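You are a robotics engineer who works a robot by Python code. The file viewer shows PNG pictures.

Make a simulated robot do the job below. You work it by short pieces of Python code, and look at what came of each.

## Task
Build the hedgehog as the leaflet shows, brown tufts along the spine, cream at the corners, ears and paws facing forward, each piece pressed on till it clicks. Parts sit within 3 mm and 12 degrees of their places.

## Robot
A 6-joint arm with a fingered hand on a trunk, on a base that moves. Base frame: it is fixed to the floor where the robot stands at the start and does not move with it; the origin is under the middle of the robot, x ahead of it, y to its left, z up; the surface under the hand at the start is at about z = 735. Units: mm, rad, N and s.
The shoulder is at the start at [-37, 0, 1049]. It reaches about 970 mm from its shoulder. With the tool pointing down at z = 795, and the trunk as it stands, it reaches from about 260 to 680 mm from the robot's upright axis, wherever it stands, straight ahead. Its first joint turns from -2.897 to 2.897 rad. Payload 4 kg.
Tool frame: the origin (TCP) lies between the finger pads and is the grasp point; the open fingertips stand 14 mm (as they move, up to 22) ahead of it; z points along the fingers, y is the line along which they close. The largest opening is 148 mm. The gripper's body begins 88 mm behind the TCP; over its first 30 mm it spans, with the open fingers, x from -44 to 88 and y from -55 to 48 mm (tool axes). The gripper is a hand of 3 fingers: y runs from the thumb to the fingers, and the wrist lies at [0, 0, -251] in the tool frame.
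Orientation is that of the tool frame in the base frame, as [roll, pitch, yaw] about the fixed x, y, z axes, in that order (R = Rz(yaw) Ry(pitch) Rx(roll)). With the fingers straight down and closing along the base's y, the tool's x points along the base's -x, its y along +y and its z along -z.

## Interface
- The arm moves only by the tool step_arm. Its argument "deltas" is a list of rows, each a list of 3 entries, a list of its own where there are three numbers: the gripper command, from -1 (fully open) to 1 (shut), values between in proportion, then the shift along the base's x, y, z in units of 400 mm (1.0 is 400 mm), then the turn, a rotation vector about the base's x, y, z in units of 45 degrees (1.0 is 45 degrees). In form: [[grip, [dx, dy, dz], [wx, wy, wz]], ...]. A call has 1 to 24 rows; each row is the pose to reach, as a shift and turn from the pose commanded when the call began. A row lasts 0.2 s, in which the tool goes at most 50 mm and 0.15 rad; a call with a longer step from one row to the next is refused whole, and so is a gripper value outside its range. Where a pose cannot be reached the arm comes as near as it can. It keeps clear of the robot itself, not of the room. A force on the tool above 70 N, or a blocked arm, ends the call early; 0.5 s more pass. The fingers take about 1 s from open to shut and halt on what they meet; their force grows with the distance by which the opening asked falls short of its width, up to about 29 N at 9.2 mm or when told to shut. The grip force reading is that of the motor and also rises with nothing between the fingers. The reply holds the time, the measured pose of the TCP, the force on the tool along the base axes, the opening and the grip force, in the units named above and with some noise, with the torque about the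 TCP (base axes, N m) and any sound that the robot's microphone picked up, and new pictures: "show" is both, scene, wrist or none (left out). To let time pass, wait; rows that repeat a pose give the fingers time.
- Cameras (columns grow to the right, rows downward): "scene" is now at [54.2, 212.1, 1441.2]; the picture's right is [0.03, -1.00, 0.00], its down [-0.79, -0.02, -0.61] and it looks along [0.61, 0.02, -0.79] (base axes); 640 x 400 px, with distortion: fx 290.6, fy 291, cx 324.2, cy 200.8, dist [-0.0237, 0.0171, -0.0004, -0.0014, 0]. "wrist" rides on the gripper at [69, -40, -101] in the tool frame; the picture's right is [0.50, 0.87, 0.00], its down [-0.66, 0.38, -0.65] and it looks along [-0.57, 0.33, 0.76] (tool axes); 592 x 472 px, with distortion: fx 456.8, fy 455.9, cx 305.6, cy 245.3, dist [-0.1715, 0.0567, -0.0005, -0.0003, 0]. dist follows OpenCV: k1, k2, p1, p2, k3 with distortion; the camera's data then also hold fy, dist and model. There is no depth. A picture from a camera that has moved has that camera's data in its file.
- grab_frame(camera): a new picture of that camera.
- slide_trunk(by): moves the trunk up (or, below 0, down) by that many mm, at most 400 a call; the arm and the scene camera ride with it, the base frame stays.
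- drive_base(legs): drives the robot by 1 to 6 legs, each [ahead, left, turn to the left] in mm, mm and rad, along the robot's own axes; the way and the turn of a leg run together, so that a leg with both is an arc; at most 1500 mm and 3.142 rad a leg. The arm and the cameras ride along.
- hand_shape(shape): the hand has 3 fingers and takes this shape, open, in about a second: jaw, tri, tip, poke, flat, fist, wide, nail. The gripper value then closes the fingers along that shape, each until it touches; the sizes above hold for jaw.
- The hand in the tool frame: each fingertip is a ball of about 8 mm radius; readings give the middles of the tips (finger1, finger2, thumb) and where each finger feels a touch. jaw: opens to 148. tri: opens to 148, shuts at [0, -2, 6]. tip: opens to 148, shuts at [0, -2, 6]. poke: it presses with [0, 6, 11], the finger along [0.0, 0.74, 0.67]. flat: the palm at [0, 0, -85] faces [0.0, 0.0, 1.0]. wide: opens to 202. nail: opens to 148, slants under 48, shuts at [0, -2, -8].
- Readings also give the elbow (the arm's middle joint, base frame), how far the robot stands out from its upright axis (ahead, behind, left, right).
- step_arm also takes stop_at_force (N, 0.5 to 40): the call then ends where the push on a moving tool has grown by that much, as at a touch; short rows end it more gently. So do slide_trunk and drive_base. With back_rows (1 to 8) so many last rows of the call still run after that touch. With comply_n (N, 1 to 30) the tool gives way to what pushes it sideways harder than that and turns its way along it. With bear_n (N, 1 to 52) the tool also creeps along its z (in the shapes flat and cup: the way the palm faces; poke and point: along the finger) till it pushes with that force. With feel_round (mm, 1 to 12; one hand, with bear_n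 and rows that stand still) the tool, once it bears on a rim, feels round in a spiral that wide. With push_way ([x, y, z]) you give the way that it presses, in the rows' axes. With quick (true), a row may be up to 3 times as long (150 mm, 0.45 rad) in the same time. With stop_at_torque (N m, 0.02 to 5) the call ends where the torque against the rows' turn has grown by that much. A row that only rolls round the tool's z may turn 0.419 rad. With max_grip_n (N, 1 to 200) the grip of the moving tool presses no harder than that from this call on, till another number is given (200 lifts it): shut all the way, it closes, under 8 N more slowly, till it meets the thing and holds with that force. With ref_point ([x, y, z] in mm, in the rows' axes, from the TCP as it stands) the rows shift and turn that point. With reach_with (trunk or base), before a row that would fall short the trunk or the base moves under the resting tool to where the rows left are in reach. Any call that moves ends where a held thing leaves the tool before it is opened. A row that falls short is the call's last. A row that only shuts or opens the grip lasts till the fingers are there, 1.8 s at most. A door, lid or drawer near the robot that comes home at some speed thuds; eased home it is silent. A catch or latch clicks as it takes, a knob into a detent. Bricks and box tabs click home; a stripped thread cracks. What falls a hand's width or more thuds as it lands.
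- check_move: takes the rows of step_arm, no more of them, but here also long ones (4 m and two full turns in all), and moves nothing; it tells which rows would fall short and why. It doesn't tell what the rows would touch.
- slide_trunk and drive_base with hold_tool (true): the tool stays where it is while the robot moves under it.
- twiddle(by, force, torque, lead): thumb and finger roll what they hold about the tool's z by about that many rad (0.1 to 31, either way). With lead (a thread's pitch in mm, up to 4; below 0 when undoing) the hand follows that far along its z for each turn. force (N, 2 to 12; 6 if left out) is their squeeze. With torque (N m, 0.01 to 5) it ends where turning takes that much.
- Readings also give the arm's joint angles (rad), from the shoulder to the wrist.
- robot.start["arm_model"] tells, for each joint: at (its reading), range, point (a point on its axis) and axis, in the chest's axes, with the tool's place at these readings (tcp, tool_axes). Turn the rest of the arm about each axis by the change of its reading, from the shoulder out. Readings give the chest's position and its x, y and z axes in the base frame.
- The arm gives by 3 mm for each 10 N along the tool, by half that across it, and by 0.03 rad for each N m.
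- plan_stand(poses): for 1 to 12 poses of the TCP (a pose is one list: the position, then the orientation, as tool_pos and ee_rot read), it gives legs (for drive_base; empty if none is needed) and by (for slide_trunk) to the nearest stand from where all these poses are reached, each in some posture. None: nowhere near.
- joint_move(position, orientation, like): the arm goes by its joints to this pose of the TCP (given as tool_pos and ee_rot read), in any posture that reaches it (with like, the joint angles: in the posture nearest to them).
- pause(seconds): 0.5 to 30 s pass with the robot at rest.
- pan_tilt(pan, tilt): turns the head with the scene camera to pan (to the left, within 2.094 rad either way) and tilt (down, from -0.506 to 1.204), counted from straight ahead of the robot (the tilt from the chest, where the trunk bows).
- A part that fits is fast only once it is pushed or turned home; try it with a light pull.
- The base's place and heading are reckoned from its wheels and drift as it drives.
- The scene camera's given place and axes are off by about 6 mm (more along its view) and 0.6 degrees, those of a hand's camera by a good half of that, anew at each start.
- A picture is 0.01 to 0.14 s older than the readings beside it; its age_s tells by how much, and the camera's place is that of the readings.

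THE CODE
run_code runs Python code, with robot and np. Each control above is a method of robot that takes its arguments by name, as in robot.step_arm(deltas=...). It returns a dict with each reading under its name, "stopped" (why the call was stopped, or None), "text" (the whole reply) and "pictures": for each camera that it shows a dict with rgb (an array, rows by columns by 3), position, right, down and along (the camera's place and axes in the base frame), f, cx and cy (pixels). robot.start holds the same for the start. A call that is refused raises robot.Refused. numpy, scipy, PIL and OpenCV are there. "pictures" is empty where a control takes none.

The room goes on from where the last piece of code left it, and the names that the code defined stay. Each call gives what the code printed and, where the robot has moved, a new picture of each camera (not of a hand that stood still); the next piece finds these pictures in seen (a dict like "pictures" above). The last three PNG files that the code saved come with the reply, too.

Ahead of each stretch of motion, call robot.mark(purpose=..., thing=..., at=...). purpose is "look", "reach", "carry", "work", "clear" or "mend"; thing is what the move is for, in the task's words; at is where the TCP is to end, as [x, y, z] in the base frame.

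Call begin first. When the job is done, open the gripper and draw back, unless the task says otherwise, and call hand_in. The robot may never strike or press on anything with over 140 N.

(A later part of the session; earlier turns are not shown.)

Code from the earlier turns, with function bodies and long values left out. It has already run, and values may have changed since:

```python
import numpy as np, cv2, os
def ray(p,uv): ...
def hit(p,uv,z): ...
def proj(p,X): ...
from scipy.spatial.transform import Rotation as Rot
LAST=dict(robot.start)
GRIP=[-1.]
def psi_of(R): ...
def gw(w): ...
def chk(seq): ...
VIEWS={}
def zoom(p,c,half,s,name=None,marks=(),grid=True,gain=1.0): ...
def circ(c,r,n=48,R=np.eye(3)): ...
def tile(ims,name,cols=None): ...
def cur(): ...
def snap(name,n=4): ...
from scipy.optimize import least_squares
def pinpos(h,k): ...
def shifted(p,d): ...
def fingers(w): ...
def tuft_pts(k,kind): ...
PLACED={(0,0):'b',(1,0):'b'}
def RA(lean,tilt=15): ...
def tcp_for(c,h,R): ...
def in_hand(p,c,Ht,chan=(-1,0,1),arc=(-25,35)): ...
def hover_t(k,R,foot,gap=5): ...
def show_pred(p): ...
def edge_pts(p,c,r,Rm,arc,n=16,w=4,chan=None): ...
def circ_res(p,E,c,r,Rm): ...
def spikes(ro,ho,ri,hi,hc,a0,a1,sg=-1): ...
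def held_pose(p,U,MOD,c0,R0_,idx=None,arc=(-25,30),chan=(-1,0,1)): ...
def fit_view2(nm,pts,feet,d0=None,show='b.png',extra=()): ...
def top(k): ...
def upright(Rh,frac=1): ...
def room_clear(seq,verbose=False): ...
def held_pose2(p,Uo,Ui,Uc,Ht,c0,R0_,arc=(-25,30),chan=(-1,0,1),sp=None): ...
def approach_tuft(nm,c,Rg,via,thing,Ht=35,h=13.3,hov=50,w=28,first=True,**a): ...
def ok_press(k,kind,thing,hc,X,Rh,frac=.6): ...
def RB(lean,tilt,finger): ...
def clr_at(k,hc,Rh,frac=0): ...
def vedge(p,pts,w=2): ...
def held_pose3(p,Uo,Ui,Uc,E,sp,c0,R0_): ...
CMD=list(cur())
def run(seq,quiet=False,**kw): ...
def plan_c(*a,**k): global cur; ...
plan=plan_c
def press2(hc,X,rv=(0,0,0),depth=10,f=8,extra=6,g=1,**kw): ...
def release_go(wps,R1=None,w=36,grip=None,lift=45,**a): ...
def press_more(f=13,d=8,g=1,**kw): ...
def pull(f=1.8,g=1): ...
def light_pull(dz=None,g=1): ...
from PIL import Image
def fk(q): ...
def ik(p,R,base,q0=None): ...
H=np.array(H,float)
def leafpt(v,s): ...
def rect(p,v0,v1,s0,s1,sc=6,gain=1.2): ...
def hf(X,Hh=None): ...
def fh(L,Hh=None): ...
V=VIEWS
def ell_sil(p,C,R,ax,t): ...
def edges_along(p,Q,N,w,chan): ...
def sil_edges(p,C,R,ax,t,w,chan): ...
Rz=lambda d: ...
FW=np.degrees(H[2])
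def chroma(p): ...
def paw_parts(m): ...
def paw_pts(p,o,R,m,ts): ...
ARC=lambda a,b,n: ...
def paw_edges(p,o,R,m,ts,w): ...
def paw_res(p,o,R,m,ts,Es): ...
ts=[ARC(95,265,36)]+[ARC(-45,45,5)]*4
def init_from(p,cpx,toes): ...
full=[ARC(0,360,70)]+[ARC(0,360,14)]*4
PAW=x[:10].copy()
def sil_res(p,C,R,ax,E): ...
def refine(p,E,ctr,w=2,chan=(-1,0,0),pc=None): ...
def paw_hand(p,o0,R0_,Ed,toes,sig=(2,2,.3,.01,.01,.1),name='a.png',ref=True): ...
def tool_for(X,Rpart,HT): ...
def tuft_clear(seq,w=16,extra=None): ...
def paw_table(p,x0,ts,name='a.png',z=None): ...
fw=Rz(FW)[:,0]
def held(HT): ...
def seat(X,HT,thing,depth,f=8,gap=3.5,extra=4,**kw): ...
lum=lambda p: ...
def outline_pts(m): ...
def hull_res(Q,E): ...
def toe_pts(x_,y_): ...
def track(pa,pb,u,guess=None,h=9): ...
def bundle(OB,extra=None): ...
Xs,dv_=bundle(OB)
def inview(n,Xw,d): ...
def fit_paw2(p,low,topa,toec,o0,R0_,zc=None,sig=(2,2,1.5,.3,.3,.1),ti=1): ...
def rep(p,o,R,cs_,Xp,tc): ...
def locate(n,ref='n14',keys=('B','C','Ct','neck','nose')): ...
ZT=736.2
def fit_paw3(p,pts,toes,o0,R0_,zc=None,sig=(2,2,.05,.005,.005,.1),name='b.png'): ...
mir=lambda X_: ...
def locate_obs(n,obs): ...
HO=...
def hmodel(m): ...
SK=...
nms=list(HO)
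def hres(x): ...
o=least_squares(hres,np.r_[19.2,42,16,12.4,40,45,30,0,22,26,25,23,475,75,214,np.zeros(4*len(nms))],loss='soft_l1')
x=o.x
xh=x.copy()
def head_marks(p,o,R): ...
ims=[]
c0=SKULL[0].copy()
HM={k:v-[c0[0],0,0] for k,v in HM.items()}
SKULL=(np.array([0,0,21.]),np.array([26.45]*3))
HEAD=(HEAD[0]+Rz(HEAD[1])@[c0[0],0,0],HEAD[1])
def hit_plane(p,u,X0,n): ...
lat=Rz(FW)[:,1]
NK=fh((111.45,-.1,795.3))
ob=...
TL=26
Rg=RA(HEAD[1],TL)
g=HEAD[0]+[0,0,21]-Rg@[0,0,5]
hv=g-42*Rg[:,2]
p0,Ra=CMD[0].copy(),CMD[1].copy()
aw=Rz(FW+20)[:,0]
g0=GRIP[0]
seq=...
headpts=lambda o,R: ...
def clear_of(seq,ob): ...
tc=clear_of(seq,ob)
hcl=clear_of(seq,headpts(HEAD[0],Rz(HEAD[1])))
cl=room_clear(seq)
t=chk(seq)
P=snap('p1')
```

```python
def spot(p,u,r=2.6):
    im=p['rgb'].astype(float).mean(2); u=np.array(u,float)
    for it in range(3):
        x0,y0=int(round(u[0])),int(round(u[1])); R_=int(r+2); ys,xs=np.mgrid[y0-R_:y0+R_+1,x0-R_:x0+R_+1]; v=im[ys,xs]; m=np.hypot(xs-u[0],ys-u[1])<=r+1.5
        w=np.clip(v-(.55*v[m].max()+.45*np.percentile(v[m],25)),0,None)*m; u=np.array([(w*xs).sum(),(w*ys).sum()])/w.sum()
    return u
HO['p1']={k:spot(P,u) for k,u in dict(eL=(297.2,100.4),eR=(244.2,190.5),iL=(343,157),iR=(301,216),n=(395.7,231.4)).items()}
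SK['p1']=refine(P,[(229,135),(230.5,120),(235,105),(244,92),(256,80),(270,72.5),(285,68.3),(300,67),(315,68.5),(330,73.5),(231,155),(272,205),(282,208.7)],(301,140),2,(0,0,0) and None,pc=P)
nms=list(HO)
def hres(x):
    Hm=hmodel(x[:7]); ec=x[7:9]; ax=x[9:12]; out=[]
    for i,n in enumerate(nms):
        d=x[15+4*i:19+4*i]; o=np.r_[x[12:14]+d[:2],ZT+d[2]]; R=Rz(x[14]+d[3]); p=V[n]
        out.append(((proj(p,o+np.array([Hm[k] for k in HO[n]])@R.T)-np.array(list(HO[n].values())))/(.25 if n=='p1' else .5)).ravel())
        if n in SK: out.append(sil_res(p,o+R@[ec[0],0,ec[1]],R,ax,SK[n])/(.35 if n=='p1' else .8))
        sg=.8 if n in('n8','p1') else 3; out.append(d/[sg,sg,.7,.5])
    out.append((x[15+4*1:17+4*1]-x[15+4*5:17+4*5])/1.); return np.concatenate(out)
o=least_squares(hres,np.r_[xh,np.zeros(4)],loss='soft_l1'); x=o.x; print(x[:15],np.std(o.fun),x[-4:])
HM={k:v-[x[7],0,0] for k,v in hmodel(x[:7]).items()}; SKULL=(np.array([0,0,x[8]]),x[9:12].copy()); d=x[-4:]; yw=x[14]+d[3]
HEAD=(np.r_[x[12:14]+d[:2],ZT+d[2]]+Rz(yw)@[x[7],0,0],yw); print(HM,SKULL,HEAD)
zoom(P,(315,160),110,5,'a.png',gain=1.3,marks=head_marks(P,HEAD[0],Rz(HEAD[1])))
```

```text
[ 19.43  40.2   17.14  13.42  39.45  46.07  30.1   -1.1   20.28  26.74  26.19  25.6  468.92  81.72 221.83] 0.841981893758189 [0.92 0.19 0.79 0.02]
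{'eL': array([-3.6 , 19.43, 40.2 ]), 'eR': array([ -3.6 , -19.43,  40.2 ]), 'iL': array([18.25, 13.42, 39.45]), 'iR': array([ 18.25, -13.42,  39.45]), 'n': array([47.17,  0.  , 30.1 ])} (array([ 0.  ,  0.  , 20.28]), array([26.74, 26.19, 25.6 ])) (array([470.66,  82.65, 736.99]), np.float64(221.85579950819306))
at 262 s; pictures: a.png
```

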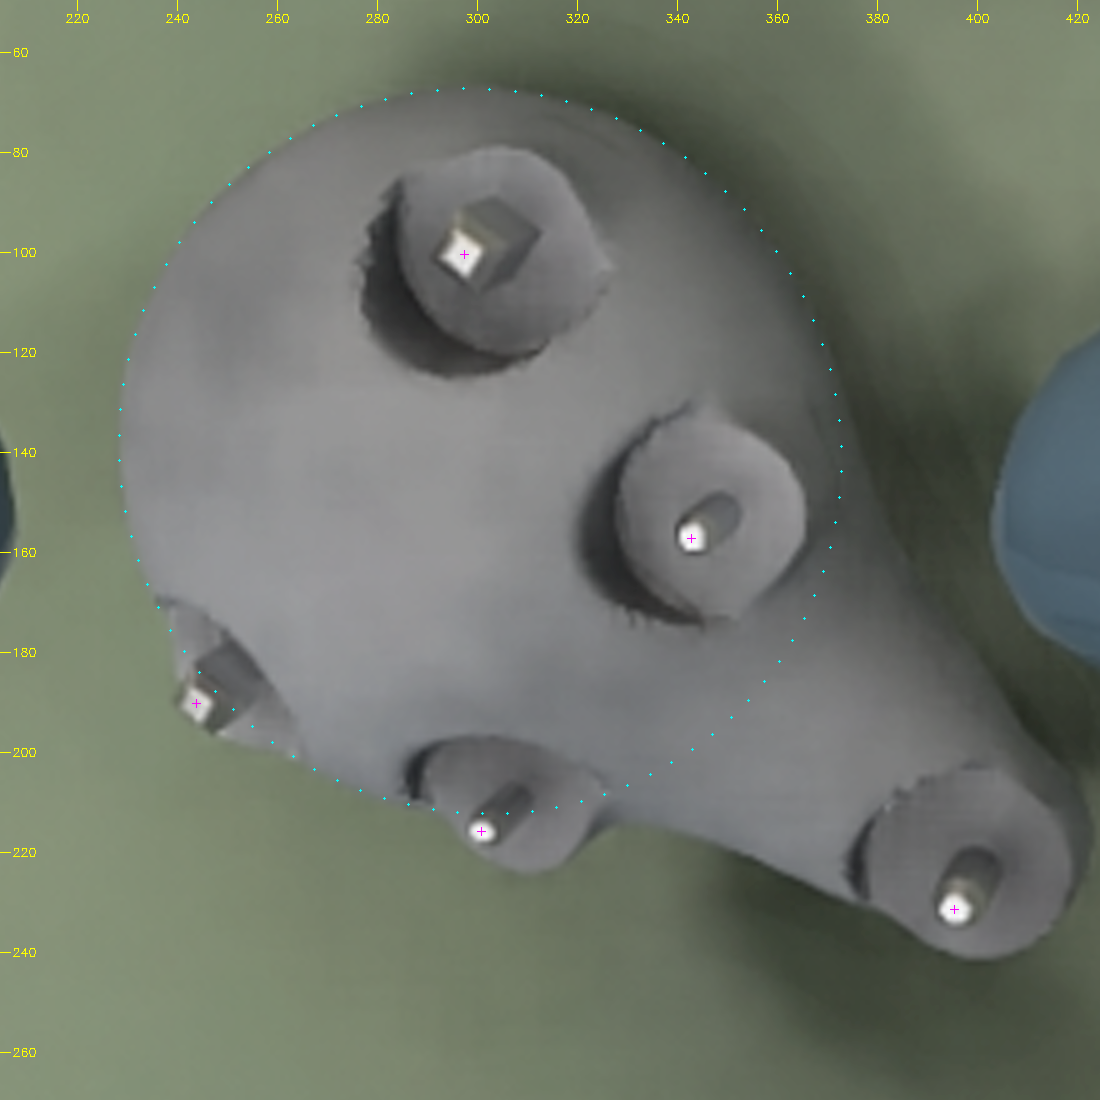

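```python
Rg=RA(HEAD[1],TL); g=np.r_[HEAD[0][:2],757.3]-Rg@[0,0,5]; e=(np.array(LAST['tool_pos'])-CMD[0])*.5
robot.mark(purpose='reach',thing='head',at=list(g))
seq=plan([g-e-22*Rg[:,2],g-e],Rg,gw(61),v=18,round_=15,grip_span=(.2,.9)); print(clear_of(seq,headpts(HEAD[0],Rz(HEAD[1]))))
r=run(seq); print(np.array(r['tool_pos'])-g)
assert not r['stopped'] and np.abs(r['wrist_force']).max()<3 and np.abs(np.array(r['tool_pos'])-g).max()<2.6
r=run([(1,CMD[0].copy(),CMD[1])]*2,max_grip_n=18)
P=snap('p2'); zoom(P,(335,225),125,4,'a.png',gain=1.3,marks=head_marks(P,HEAD[0],Rz(HEAD[1])))
```

```text
[18, 9, 4, 2]
263.0 | [467.5, 80.1, 761.1] | wrist_for [0.3, 0.8, 0.1] | moment [0.02, -0.02, -0.02] | gripper_w 60.7 | finger_fo 0.1 | fingertip [[32.7, 18.8, 5.5], [-33.2, 18.1, 5.8], [-0.3, -39.4, 5.9]] | joint ang [0.757, 0.606, 0.0, 2.07, 1.304, 0.571, 0.696] | psi 131.8 z [ 0.325  0.291 -0.9  ]
   >> None ["joints allow a turn about the tool's z of: [2.269, -3.665]", 'stops so far: 1']
   e [-1.91 -1.21 -1.17]
[-1.53 -1.08 -0.69]
264.5 | [467.4, 80.2, 761.1] | wrist_for [-0.1, 0.1, 0.1] | moment [-0.01, 0.0, -0.01] | gripper_w 46.5 | finger_fo 18.2 | fingertip [[27.0, 14.9, 5.8], [-26.0, 14.5, 5.3], [-0.2, -30.7, 6.0]] | joint ang [0.757, 0.606, 0.0, 2.072, 1.306, 0.571, 0.695] | psi 131.8 z [ 0.326  0.29  -0.9  ]
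   >> None ['mean force: [-0.12, 0.18, 0.09]', 'touch: [[22.9, 12.6, 5.3], [-21.7, 14.8, 3.5], [0.0, -26.3, 4.7]]', "joints allow a turn about the tool's z of: [2.269, -3.665]", 'stops so far: 1']
   e [-2.01 -1.11 -1.17]
at 265 s; pictures: scene, wrist, a.png
```

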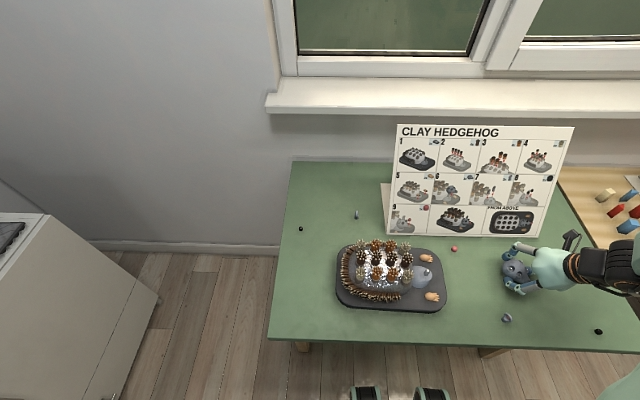

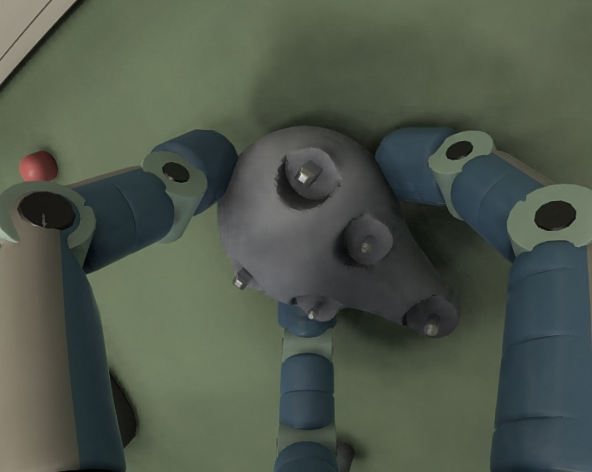

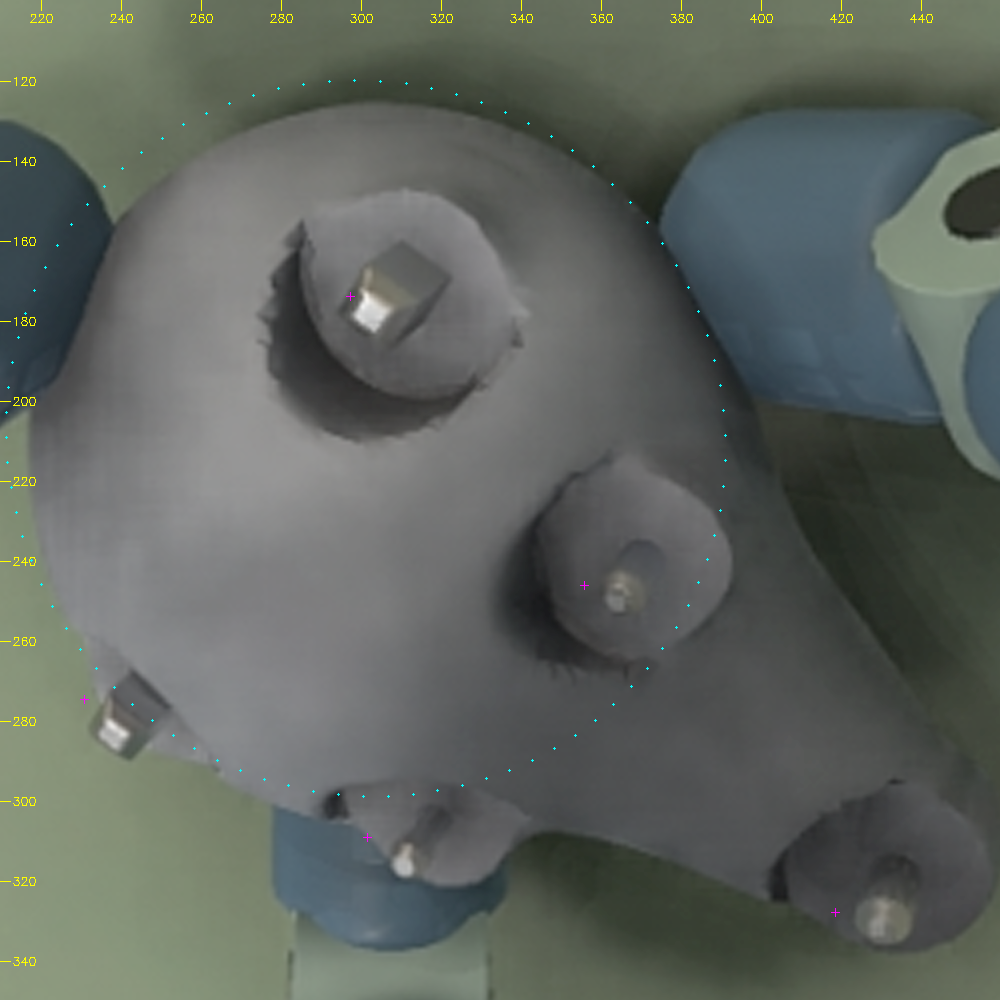

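```python
def fit_head(p,U,sil,o0,R0_,sig=(3,3,3,.06,.06,.1),name='a.png',ctr=(335,225),half=125):
    ks=list(U); Pm=np.array([HM[k] for k in ks]); Uu=np.array([U[k] for k in ks],float); C=SKULL[0]
    sil=refine(p,sil,proj(p,o0+R0_@C)[0],2.5,None,pc=p) if len(sil) else []
    def pose(y): R=Rot.from_rotvec(y[3:]).as_matrix()@R0_; return o0+y[:3]+R0_@C-R@C,R
    def res(y):
        o,R=pose(y); return np.r_[((proj(p,o+Pm@R.T)-Uu)/.4).ravel(),sil_res(p,o+R@C,R,SKULL[1],sil)/.8 if len(sil) else [],y/np.array(sig)]
    s=least_squares(res,np.zeros(6),x_scale=[1,1,1,.05,.05,.05],loss='soft_l1'); o,R=pose(s.x)
    print('head',o,'tool',p['Rt'].T@(o-p['tcp']),'centre',p['Rt'].T@(o+R@C-p['tcp']),'axis',np.array2string(R[:,2],precision=3),'yaw %.1f'%np.degrees(np.arctan2(R[1,0],R[0,0])),'res',(proj(p,o+Pm@R.T)-Uu).round(1).tolist())
    if name: zoom(p,ctr,half,4,name,gain=1.3,marks=head_marks(p,o,R))
    return o,R
U=dict(eL=(302.5,178.3),eR=(238.3,283.5),iL=(364,249.2),iR=(310.6,315.8),n=(430.5,330.5))
sil=[(245,149),(258,138),(272,130.5),(288,126),(305,125),(322,127),(338,131.5),(216.8,210),(218.5,228),(223,245),(272,295.5)]
hc,Rh=fit_head(P,U,sil,HEAD[0]+[-2,-1,0],Rz(HEAD[1]),name='b.png')
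HT=(P['Rt'].T@(hc+Rh@[.7,0,0]-P['tcp']),P['Rt'].T@Rh)
NK=Xs['neck'].copy(); tg,Rp=tool_for(NK+[0,0,9],Rz(FW),HT); print(tg,psi_of(Rp))
seq=plan([CMD[0]+[-5,10,85],np.r_[tg[:2]+12*fw[:2],tg[2]+28],tg],Rp,None,v=38,round_=38,rot_span=(.1,.85))
print(np.array([s[1]+s[2]@HT[0] for s in seq]).round().tolist())
seq_=[(gw(50),a,b) for _,a,b in seq]; tc=clear_of(seq_,ob); print(tc); cl=room_clear(seq_); t=chk(seq)
assert cl>20 and min(tc)>=4 and 'fall short' not in t
robot.mark(purpose='carry',thing='head',at=list(tg)); r=run(seq)
P=snap('p3'); o=P['tcp']+P['Rt']@HT[0]; R=P['Rt']@HT[1]
zoom(P,(296,236),296,2,'a.png',gain=1.5,marks=head_marks(P,o-R@[.7,0,0],R)+[proj(P,Xs[k]) for k in('C2','Ct2','B2','Bt2')]+paw_pts(P,Xs['pf']-[0,0,7.7]-Rz(FW)@[1,-.6,0],Rz(FW),PAW,full)+[proj(P,top((3,1))),proj(P,top((3,0)))])
```

```text
head [468.51  81.1  737.85] tool [ 0.79  8.68 21.91] centre [ 1.15 -0.2   3.68] axis [ 0.011 -0.012  1.   ] yaw -135.7 res [[-0.1, -0.1], [0.1, -0.0], [0.0, -0.0], [0.4, 0.1], [-0.3, 0.1]]
[389.53 296.29 827.75] -172.0753088010075
[[470.0, 82.0, 745.0], [469.0, 84.0, 764.0], [467.0, 89.0, 795.0], [460.0, 107.0, 820.0], [449.0, 136.0, 826.0], [438.0, 166.0, 827.0], [427.0, 196.0, 828.0], [415.0, 226.0, 830.0], [404.0, 256.0, 831.0], [394.0, 285.0, 826.0], [391.0, 295.0, 810.0], [391.0, 298.0, 804.0]]
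[246, 244, 239, 217, 184, 151, 118, 86, 53, 21, 12, 10]
{'fingers-leaf': 79}
12 rows; every row is in reach
267.2 | [388.2, 295.4, 827.3] | wrist_for [-0.4, -0.9, -0.1] | moment [-0.02, 0.03, 0.01] | gripper_w 46.4 | finger_fo 17.3 | fingertip [[27.0, 14.9, 5.8], [-26.0, 14.5, 5.3], [0.5, -31.2, 5.6]] | joint ang [0.339, 0.342, 0.0, 2.234, 0.853, 0.691, 0.574] | psi -172.0 z [-0.046  0.433 -0.9  ]
   >> None ['touch: [[22.1, 12.4, 5.4], [-21.0, 14.0, 3.9], [0.2, -25.8, 5.1]]', "joints allow a turn about the tool's z of: [2.443, -3.491]", 'stops so far: 1']
   e [-1.33 -0.89 -0.45]
at 267 s; pictures: scene, wrist, b.png, a.png
```

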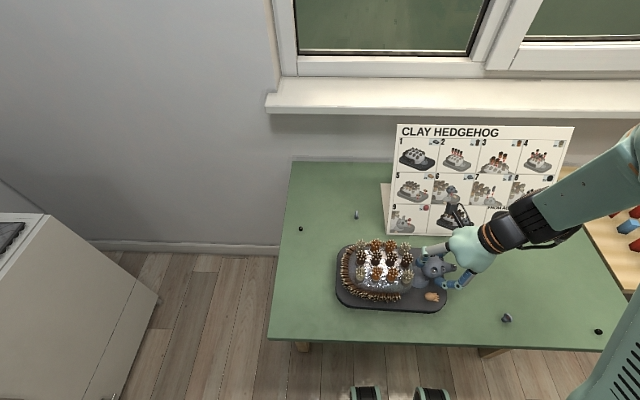

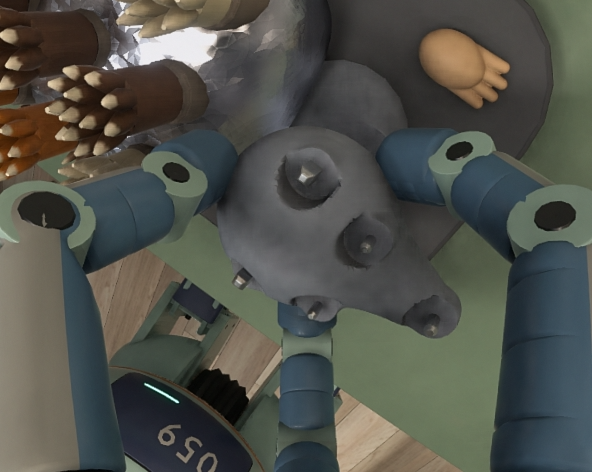

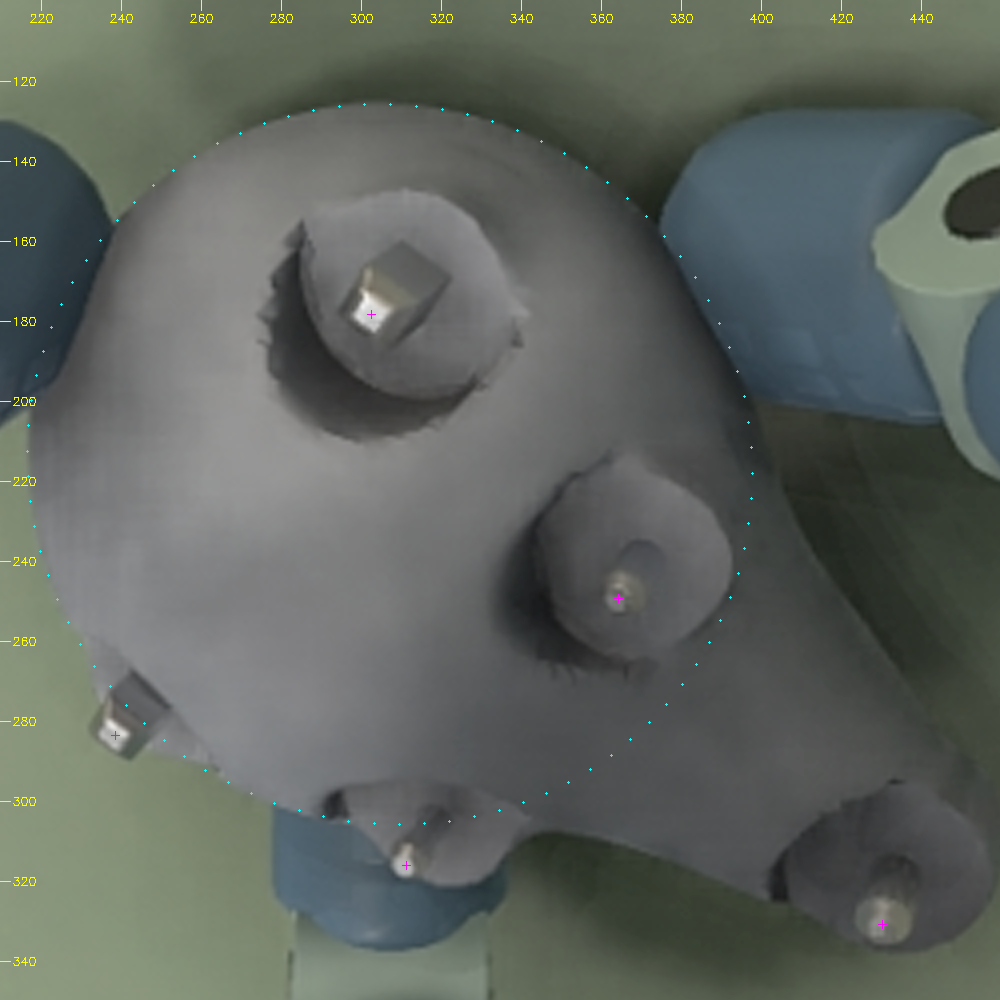

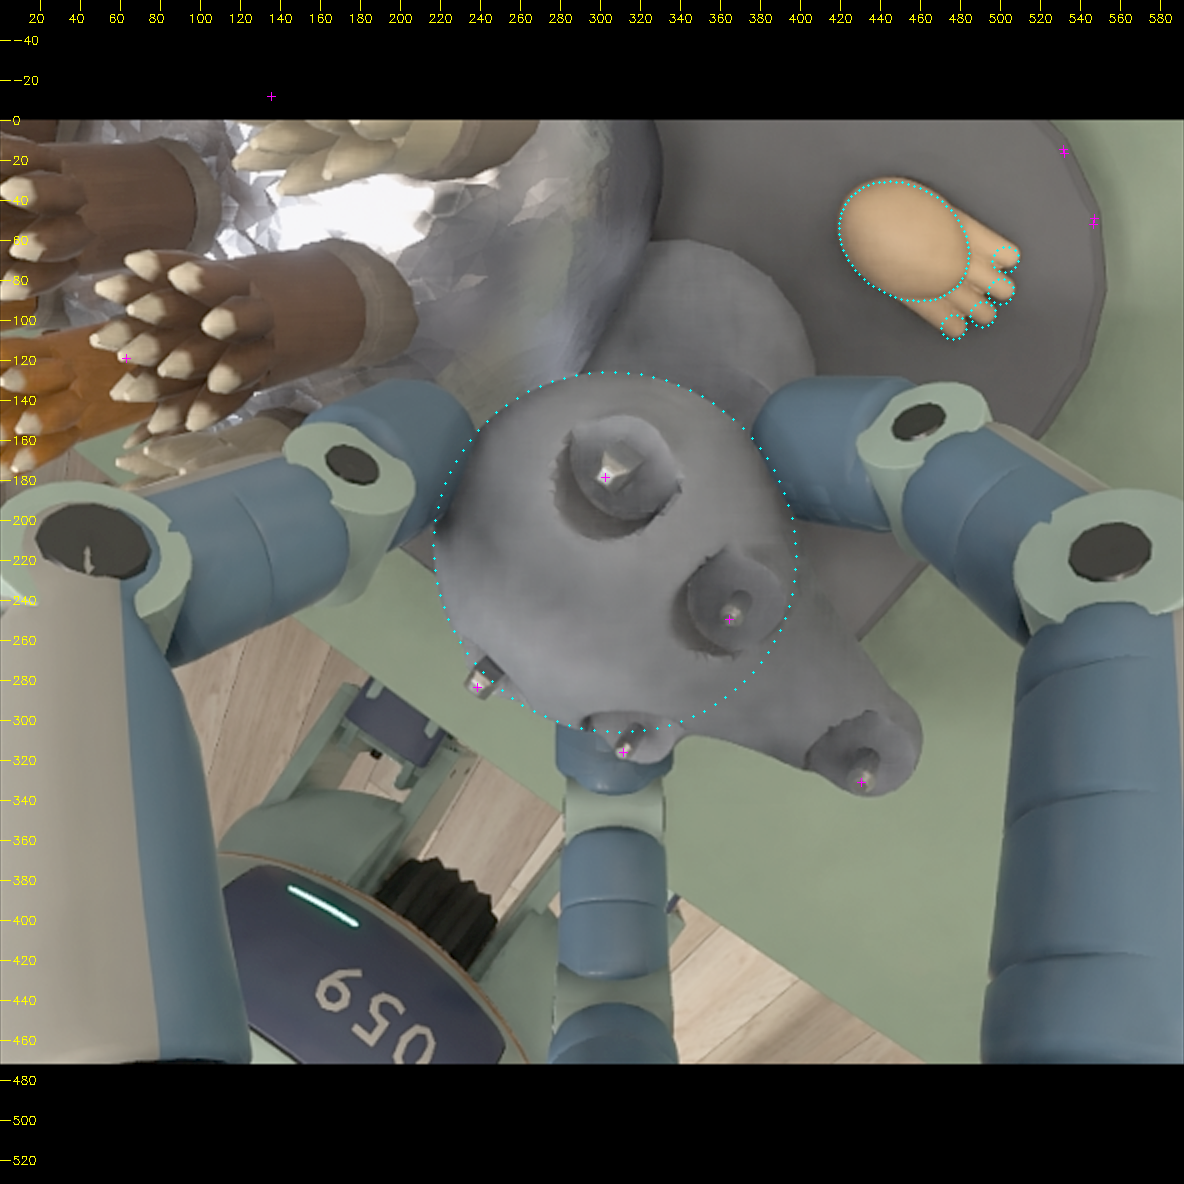

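```python
o_,y_=paw_table(P,np.r_[(Xs['pf']-Rz(FW)@[1,-.6,0])[:2],FW],ts,name='b.png',z=756.5); dd=o_+Rz(y_)@[1,-.3,0]-Xs['pf']; print('paw offset',dd[:2],y_-FW,'tuft',hit(P,(60,118.5),top((3,0))[2])-top((3,0)))
X=NK+np.r_[dd[:2]*.8,0]; hc,Rh=held(HT); print(X-hc,np.degrees(np.arctan2(Rh[1,0],Rh[0,0]))-FW,Rh[:,2])
robot.mark(purpose='work',thing='head',at=list(cur()[0]+X-hc-[0,0,20.7]))
d=X+[0,0,3.5]-hc
r=run([(1,CMD[0]+d*[a,a,b],CMD[1]) for a,b in((.7,.4),(1,1))])
hc,Rh=held(HT); d=X-hc; print('left',d); assert np.linalg.norm(d[:2])<2.6
d=d*[.7,.7,0]
r=run([(1,CMD[0]+d*min(1,z/2.5)-[0,0,z],CMD[1]) for z in(1.5,3.5,6,9,12.5,16,19.5,22.5,25,27.5,30,32)],stop_at_force=11)
hc,Rh=held(HT); print('mouth minus pin top',hc-X)
P=snap('p4')
```

```text
paw [440.89 303.71 -78.45] rms 2.30
paw offset [0.71 0.89] 1.1060832820622153 tuft [-0.6   0.72  0.  ]
[ 2.88  1.91 -8.56] 0.0838437438201538 [-0.  0.  1.]
267.9 | [391.4, 298.6, 821.9] | wrist_for [-0.1, 0.2, -1.0] | moment [-0.01, -0.01, -0.02] | gripper_w 46.4 | finger_fo 18.0 | fingertip [[27.0, 14.9, 5.8], [-26.0, 14.5, 5.3], [0.5, -31.2, 5.6]] | joint ang [0.33, 0.358, 0.0, 2.225, 0.867, 0.682, 0.569] | psi -172.0 z [-0.044  0.434 -0.9  ]
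   >> None ['touch: [[22.0, 12.9, 5.4], [-21.2, 15.2, 4.3], [0.2, -26.5, 5.3]]', "joints allow a turn about the tool's z of: [2.443, -3.491]", 'stops so far: 1']
   e [-1.01  0.4  -0.79]
left [-1.34 -1.54 -3.15]
270.7 | [390.9, 296.7, 799.2] | wrist_for [1.4, -1.7, 1.1] | moment [0.01, -0.01, 0.06] | gripper_w 47.7 | finger_fo 18.1 | fingertip [[26.2, 15.0, 4.9], [-26.0, 14.5, 5.3], [0.5, -31.2, 5.6]] | joint ang [0.332, 0.419, 0.0, 2.222, 0.927, 0.648, 0.492] | psi -172.0 z [-0.043  0.436 -0.899]
   >> stopped in row 12: the force on the tool changed by as much as was asked; the commanded pose now lies on the row's line, as far along as the tool got ['touch: [[22.0, 12.6, 4.6], [-21.1, 14.2, 3.5], [-0.1, -26.1, 4.6]]', "joints allow a turn about the tool's z of: [2.443, -3.491]", 'heard: snap', 'stops so far: 1', "stopped in row 12: the force on the tool changed by as much as was asked; the commanded pose now lies on the row's line, as far along as the tool got"]
   e [-0.57 -0.43  0.  ]
mouth minus pin top [  0.85  -0.29 -19.54]
at 271 s; pictures: scene, wrist, b.png
```

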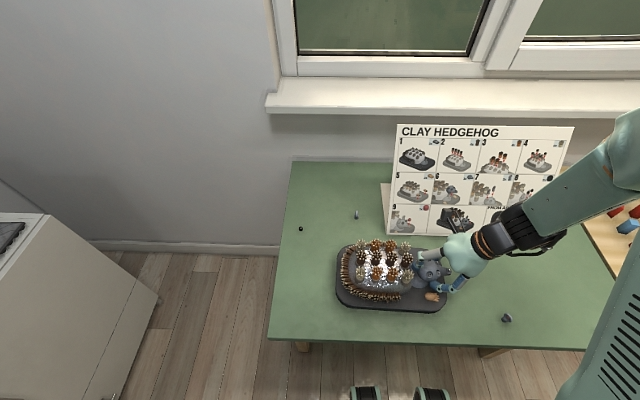

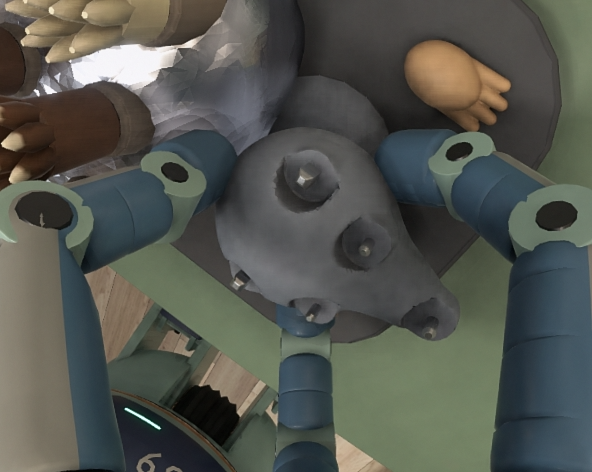

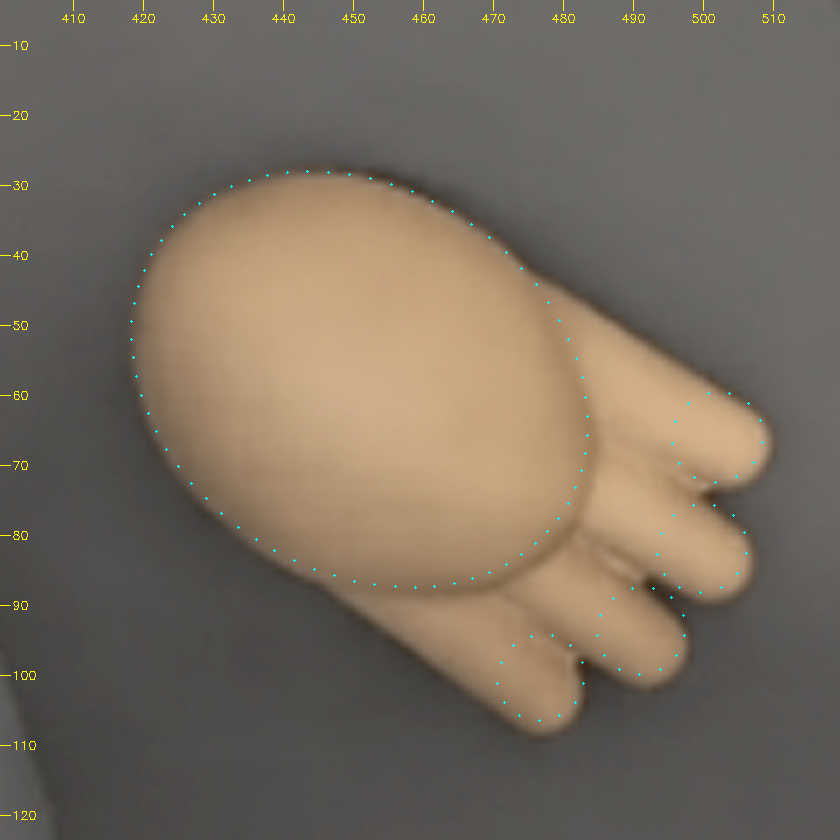

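```python
robot.mark(purpose='work',thing='head',at=list(CMD[0]+[0,0,1.8]))
r=light_pull(1.8); P=snap('p5')
U={k:track(V['p3'],P,u,None,8) for k,u in U.items()}
hc,Rh=fit_head(P,U,[],*held(HT),name=None); HS=(hc.copy(),Rh.copy()); print(hf(hc))
for lab,X_ in(('ear1',(533,490,755)),('ear2',(338,101,755))):
    hs=[]
    for nm,p in VIEWS.items():
        if 'Rt' not in p: continue
        d=np.array(X_)-p['position']; L=np.linalg.norm(d)
        if d@p['along']/L<.72 or L>330: continue
        q=proj(p,X_)[0]
        if 10<q[0]<582 and 10<q[1]<462: hs.append((nm,L)); print(lab,nm,p['position'].round(),int(L),q.round())
    ims=[]
    for n,L in hs:
        im=zoom(V[n],proj(V[n],X_)[0],55,2,gain=1.5,grid=False); cv2.putText(im,n,(4,16),0,.6,(255,255,0),1); ims.append(im)
    tile(ims,'a.png' if lab=='ear1' else 'b.png',7)
```

```text
pull 1.8 mm: mean force [0.42, -1.69, -2.2] [0.03, 0.01, 0.04] []
head [391.38 298.68 777.29] tool [ 1.07  8.7  20.97] centre [ 1.29 -0.01  2.66] axis [-0.007 -0.01   1.   ] yaw -79.9 res [[-0.3, 0.1], [-0.0, -0.3], [0.3, -0.2], [0.4, 0.3], [-0.3, 0.1]]
[110.57   0.87 777.29]
ear1 a6 [300. 403. 958.] 321 [193. 311.]
ear1 a7 [298. 401. 946.] 315 [192. 326.]
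ear1 a8 [298. 401. 946.] 315 [192. 327.]
ear1 b3 [306. 371. 962.] 328 [238. 321.]
ear1 b4 [304. 367. 949.] 324 [239. 340.]
ear1 c1 [280. 565. 915.] 308 [187. 380.]
ear1 c2 [280. 569. 861.] 285 [169. 458.]
ear1 d1 [430. 538. 914.] 195 [29. 65.]
ear1 e3 [339. 418. 963.] 293 [495. 339.]
ear1 e4 [337. 407. 951.] 288 [488. 338.]
ear1 f3 [334. 449. 964.] 291 [443. 324.]
ear1 f4 [332. 446. 949.] 282 [447. 343.]
ear1 i3 [308. 376. 958.] 324 [ 16. 199.]
ear1 j3 [323. 483. 959.] 292 [387. 332.]
ear1 j4 [326. 476. 954.] 287 [395. 331.]
ear1 j5 [325. 478. 945.] 282 [394. 345.]
ear2 a3 [297. 112. 861.] 114 [156.  22.]
ear2 m4 [ 510.   99. 1006.] 304 [386. 246.]
ear2 n8 [277. 203. 863.] 160 [ 45. 225.]
ear2 o5 [508. 350. 884.] 328 [463. 443.]
ear2 o6 [508. 351. 875.] 325 [468. 456.]
ear2 o7 [508. 352. 876.] 326 [467. 455.]
ear2 p1 [494.   9. 910.] 238 [336. 408.]
at 272 s; pictures: scene, wrist, a.png, b.png
```

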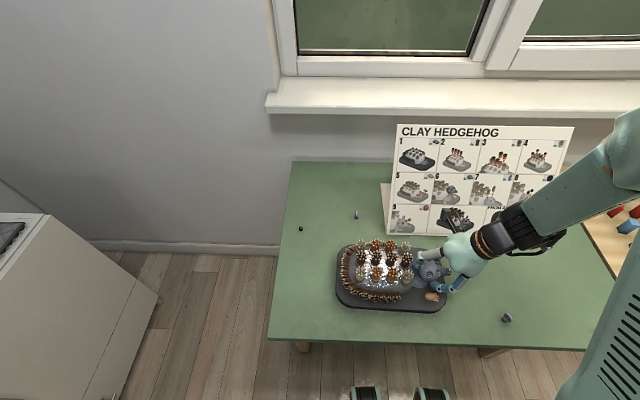

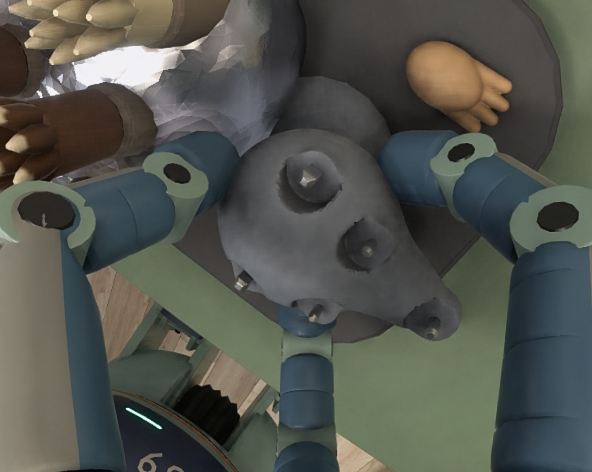

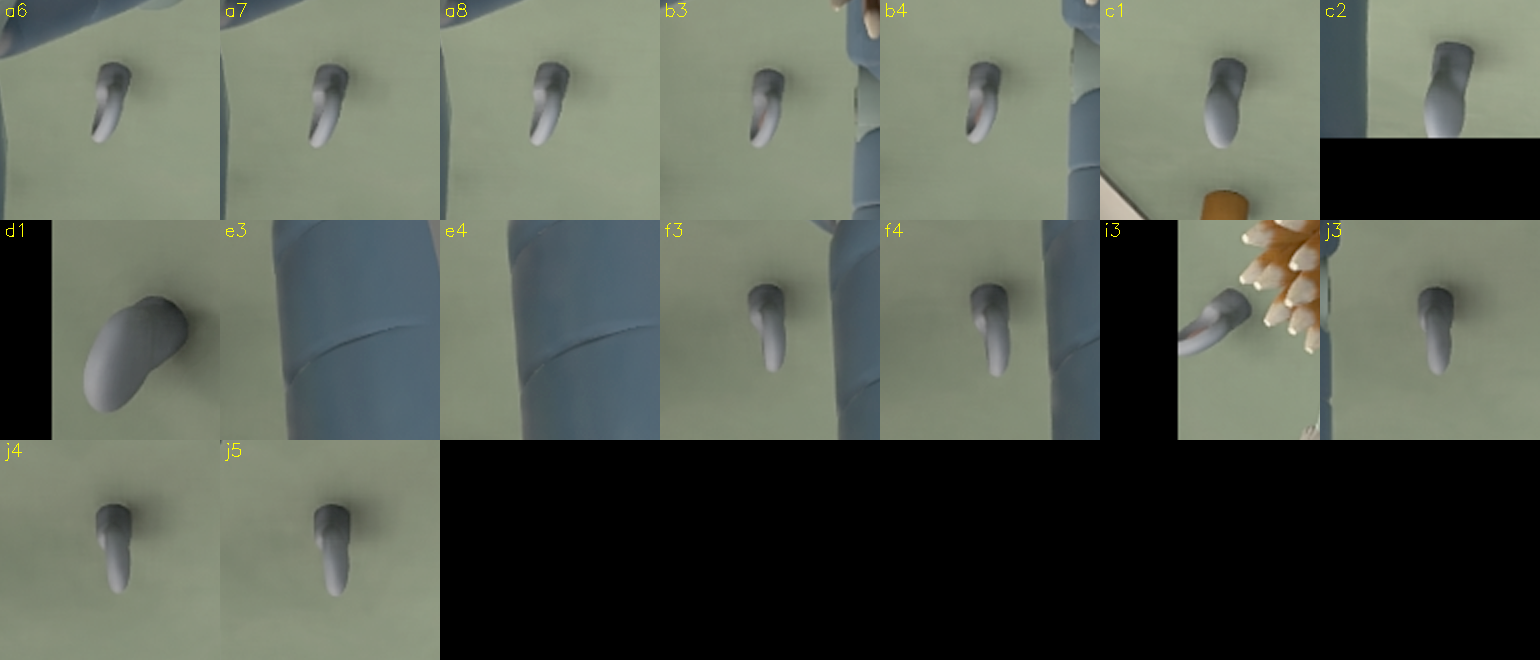

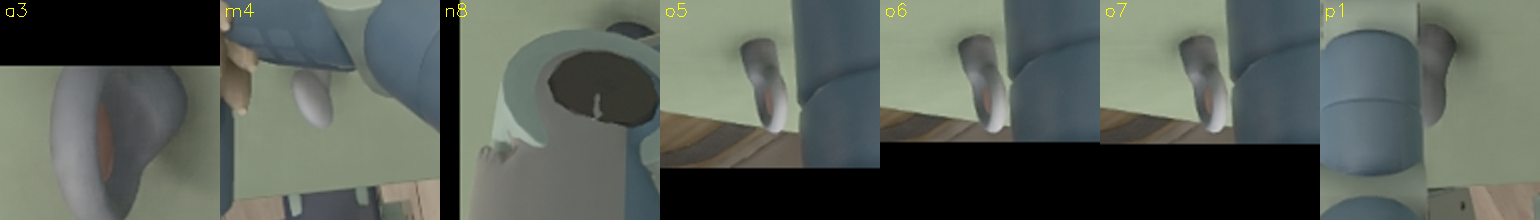

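```python
tile([zoom(V['n6'],(38,242),45,6,gain=1.7),zoom(V['a3'],(155,45),45,6,gain=1.7),zoom(V['m1'],(113,137),30,9,gain=1.5),zoom(V['o6'],(463,440),30,9,gain=1.5),zoom(V['d1'],(42,78),38,7,gain=1.5),zoom(V['b4'],(235,335),30,9,gain=1.5),zoom(V['j4'],(398,330),30,9,gain=1.5),zoom(V['c1'],(192,378),30,9,gain=1.5)],'a.png',4)
for n in('n6','a3','m1','o6','d1','b4','j4','c1'): print(n,V[n]['position'].round())
```

```text
n6 [272. 225. 863.]
a3 [297. 112. 861.]
m1 [ 519.  209. 1018.]
o6 [508. 351. 875.]
d1 [430. 538. 914.]
b4 [304. 367. 949.]
j4 [326. 476. 954.]
c1 [280. 565. 915.]
at 272 s; pictures: none, as the robot has not moved
```

View a.png

```text
The path a.png is not an absolute path, it should start with `/`. Maybe you meant /a.png?
```

```python
import os; print(os.getcwd())
im=Image.open('a.png'); print(im.size); im.resize((1600,int(im.size[1]*1600/im.size[0])),Image.LANCZOS).save('c.png')
```

```text
/workdir/runs/start0
(2160, 1080)
at 272 s; pictures: c.png
```

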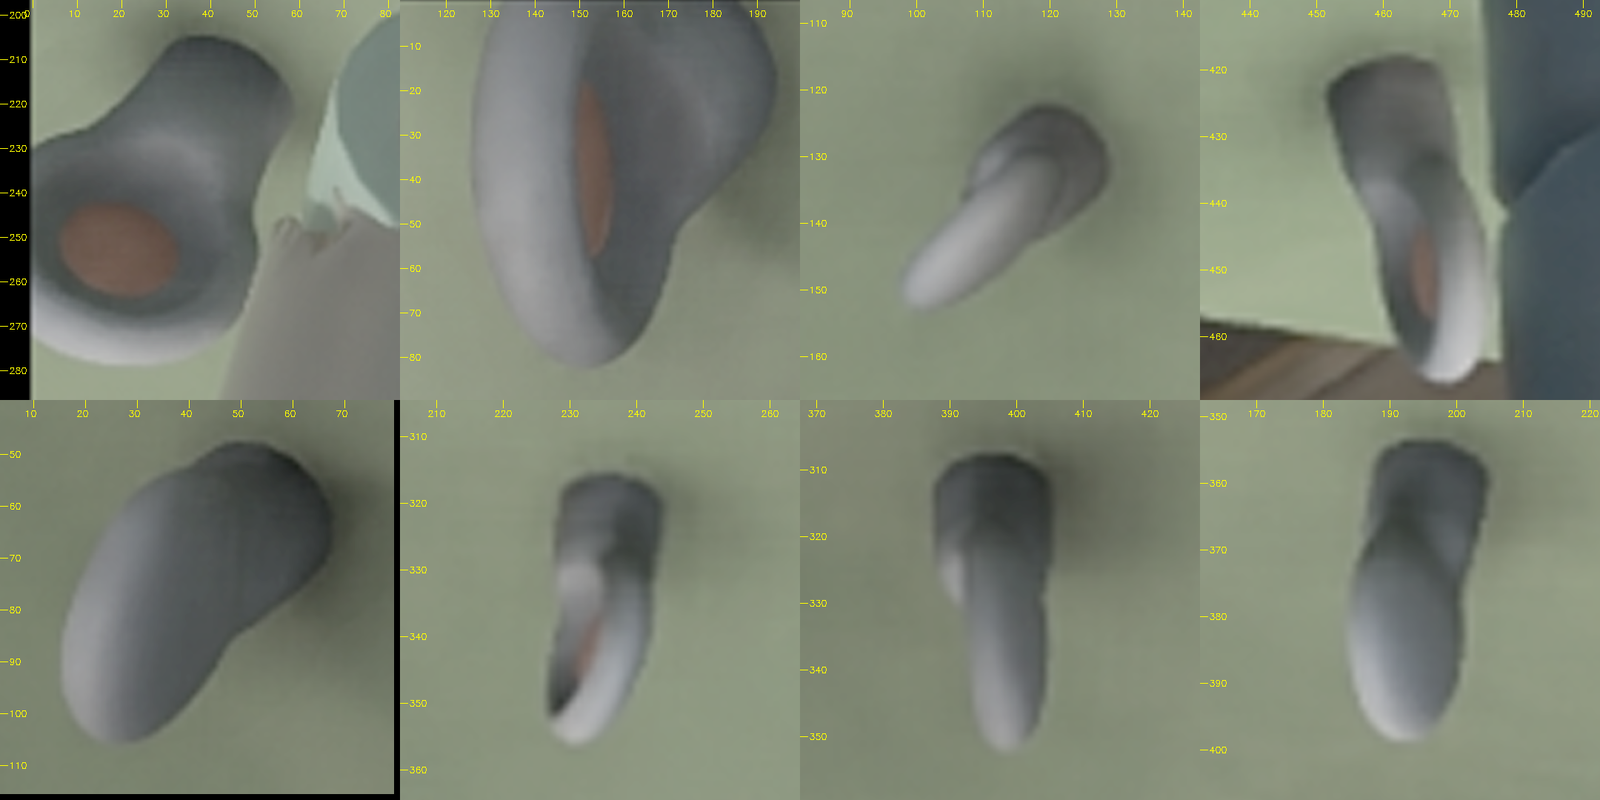

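```python
EO={'n6':(2,[(30,207.5),(35,205),(41,204.8),(48,207),(54,211),(58,217)],[(0,274),(10,277.5),(22,279),(33,277.5),(42,274),(48,266),(51,256),(0,230),(6,227.3)]),
'a3':(2,[(188,-.5),(192,7),(194.5,16),(193.5,24)],[(131,0),(127,13),(125.5,30),(126.5,47),(131,62),(138,75),(146,81),(153,82.3),(161,79.5),(167,69)]),
'm1':(2,[(115,123.5),(120,122),(125,124),(128.3,128.5),(128.7,134)],[(99,146),(98,150),(100.5,153),(106,151.7),(112,147.5)]),
'o6':(2,[(452,422.5),(456,419.3),(462,417.8),(467,419)],[(475,447),(475,456),(473.5,463),(469.5,467),(465,464.5),(461,456)]),
'd1':(1,[(45,48.7),(51,47.5),(58,49.5),(64,55),(67.5,62),(66.5,69)],[(36,53.5),(28,59),(21,69),(16.5,81),(15.3,91),(18,101),(26,106),(34,103.5),(42,95)]),
'b4':(1,[(229,318),(232,316),(236,315.5),(240,316.3),(243.5,319)],[(242.3,337),(240.5,345),(236.5,352.5),(231,356.3),(227,352.5)]),
'j4':(1,[(388,312),(391,309),(397,307.5),(402,309),(405,312)],[(404.5,334),(404,343),(402,349.5),(398.3,352.5),(394.7,348)]),
'c1':(1,[(187.5,357),(191,354),(196,353.3),(201,354.7),(204.5,358)],[(200.8,380),(200.7,388),(198,395.5),(192.5,398.7),(186.5,395),(183.7,386),(184.5,376)])}
def cres(p,c,r,E,R=np.eye(3)):
    n=R[:,2]; D=np.array([ray(p,e) for e in E]); t=((c-p['position'])@n)/(D@n); Xh=p['position']+D*t[:,None]; return (np.linalg.norm(Xh-c,axis=1)-r)*456/t*np.abs(D@n)**.5
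en=list(EO); c0s=[hit(V[n],np.mean([EO[n][1][0],EO[n][1][-1]],0),ZT)[:2] for n in en]
def eres(x):
    out=[]
    for i,n in enumerate(en):
        k,Eb,El=EO[n]; c=np.r_[x[8+2*i:10+2*i],ZT]; R=Rz(x[5+k]); out+= [cres(V[n],c,x[0],Eb)/.4,sil_res(V[n],c+R@[x[1],0,x[2]],R,x[3:6],El)/.5]
    return np.concatenate(out)
o=least_squares(eres,np.r_[5.7,-1,23,3.3,10,11,-78,121,np.ravel(c0s)],loss='soft_l1'); x=o.x; print(x[:8],np.std(o.fun)); print(dict(zip(en,x[8:].reshape(-1,2).round(1).tolist())))
EAR=x[:6].copy(); EY={1:x[6],2:x[7]}; EP=dict(zip(en,x[8:].reshape(-1,2)))
def ear_marks(p,c,R): return [proj(p,circ(c,EAR[0],36,R)),proj(p,ell_sil(p,c+R@[EAR[1],0,EAR[2]],R,EAR[3:6],ARC(0,360,50))),proj(p,circ(c+R[:,2]*12,EAR[0],18,R))]
tile([zoom(V[n],proj(V[n],np.r_[EP[n],ZT+17])[0],*((50,4) if n in('n6','a3','d1') else (28,7)),gain=1.6,marks=ear_marks(V[n],np.r_[EP[n],ZT],Rz(EY[EO[n][0]]))) for n in en],'a.png',4)
```

```text
[  5.87  -0.71  18.68   4.11  10.37  11.05 -79.72 127.2 ] 0.6243988256446145
{'n6': [340.3, 106.1], 'a3': [341.2, 101.9], 'm1': [342.5, 108.9], 'o6': [344.0, 110.6], 'd1': [537.6, 492.5], 'b4': [537.0, 488.2], 'j4': [536.3, 491.1], 'c1': [535.1, 492.4]}
at 272 s; pictures: a.png
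```

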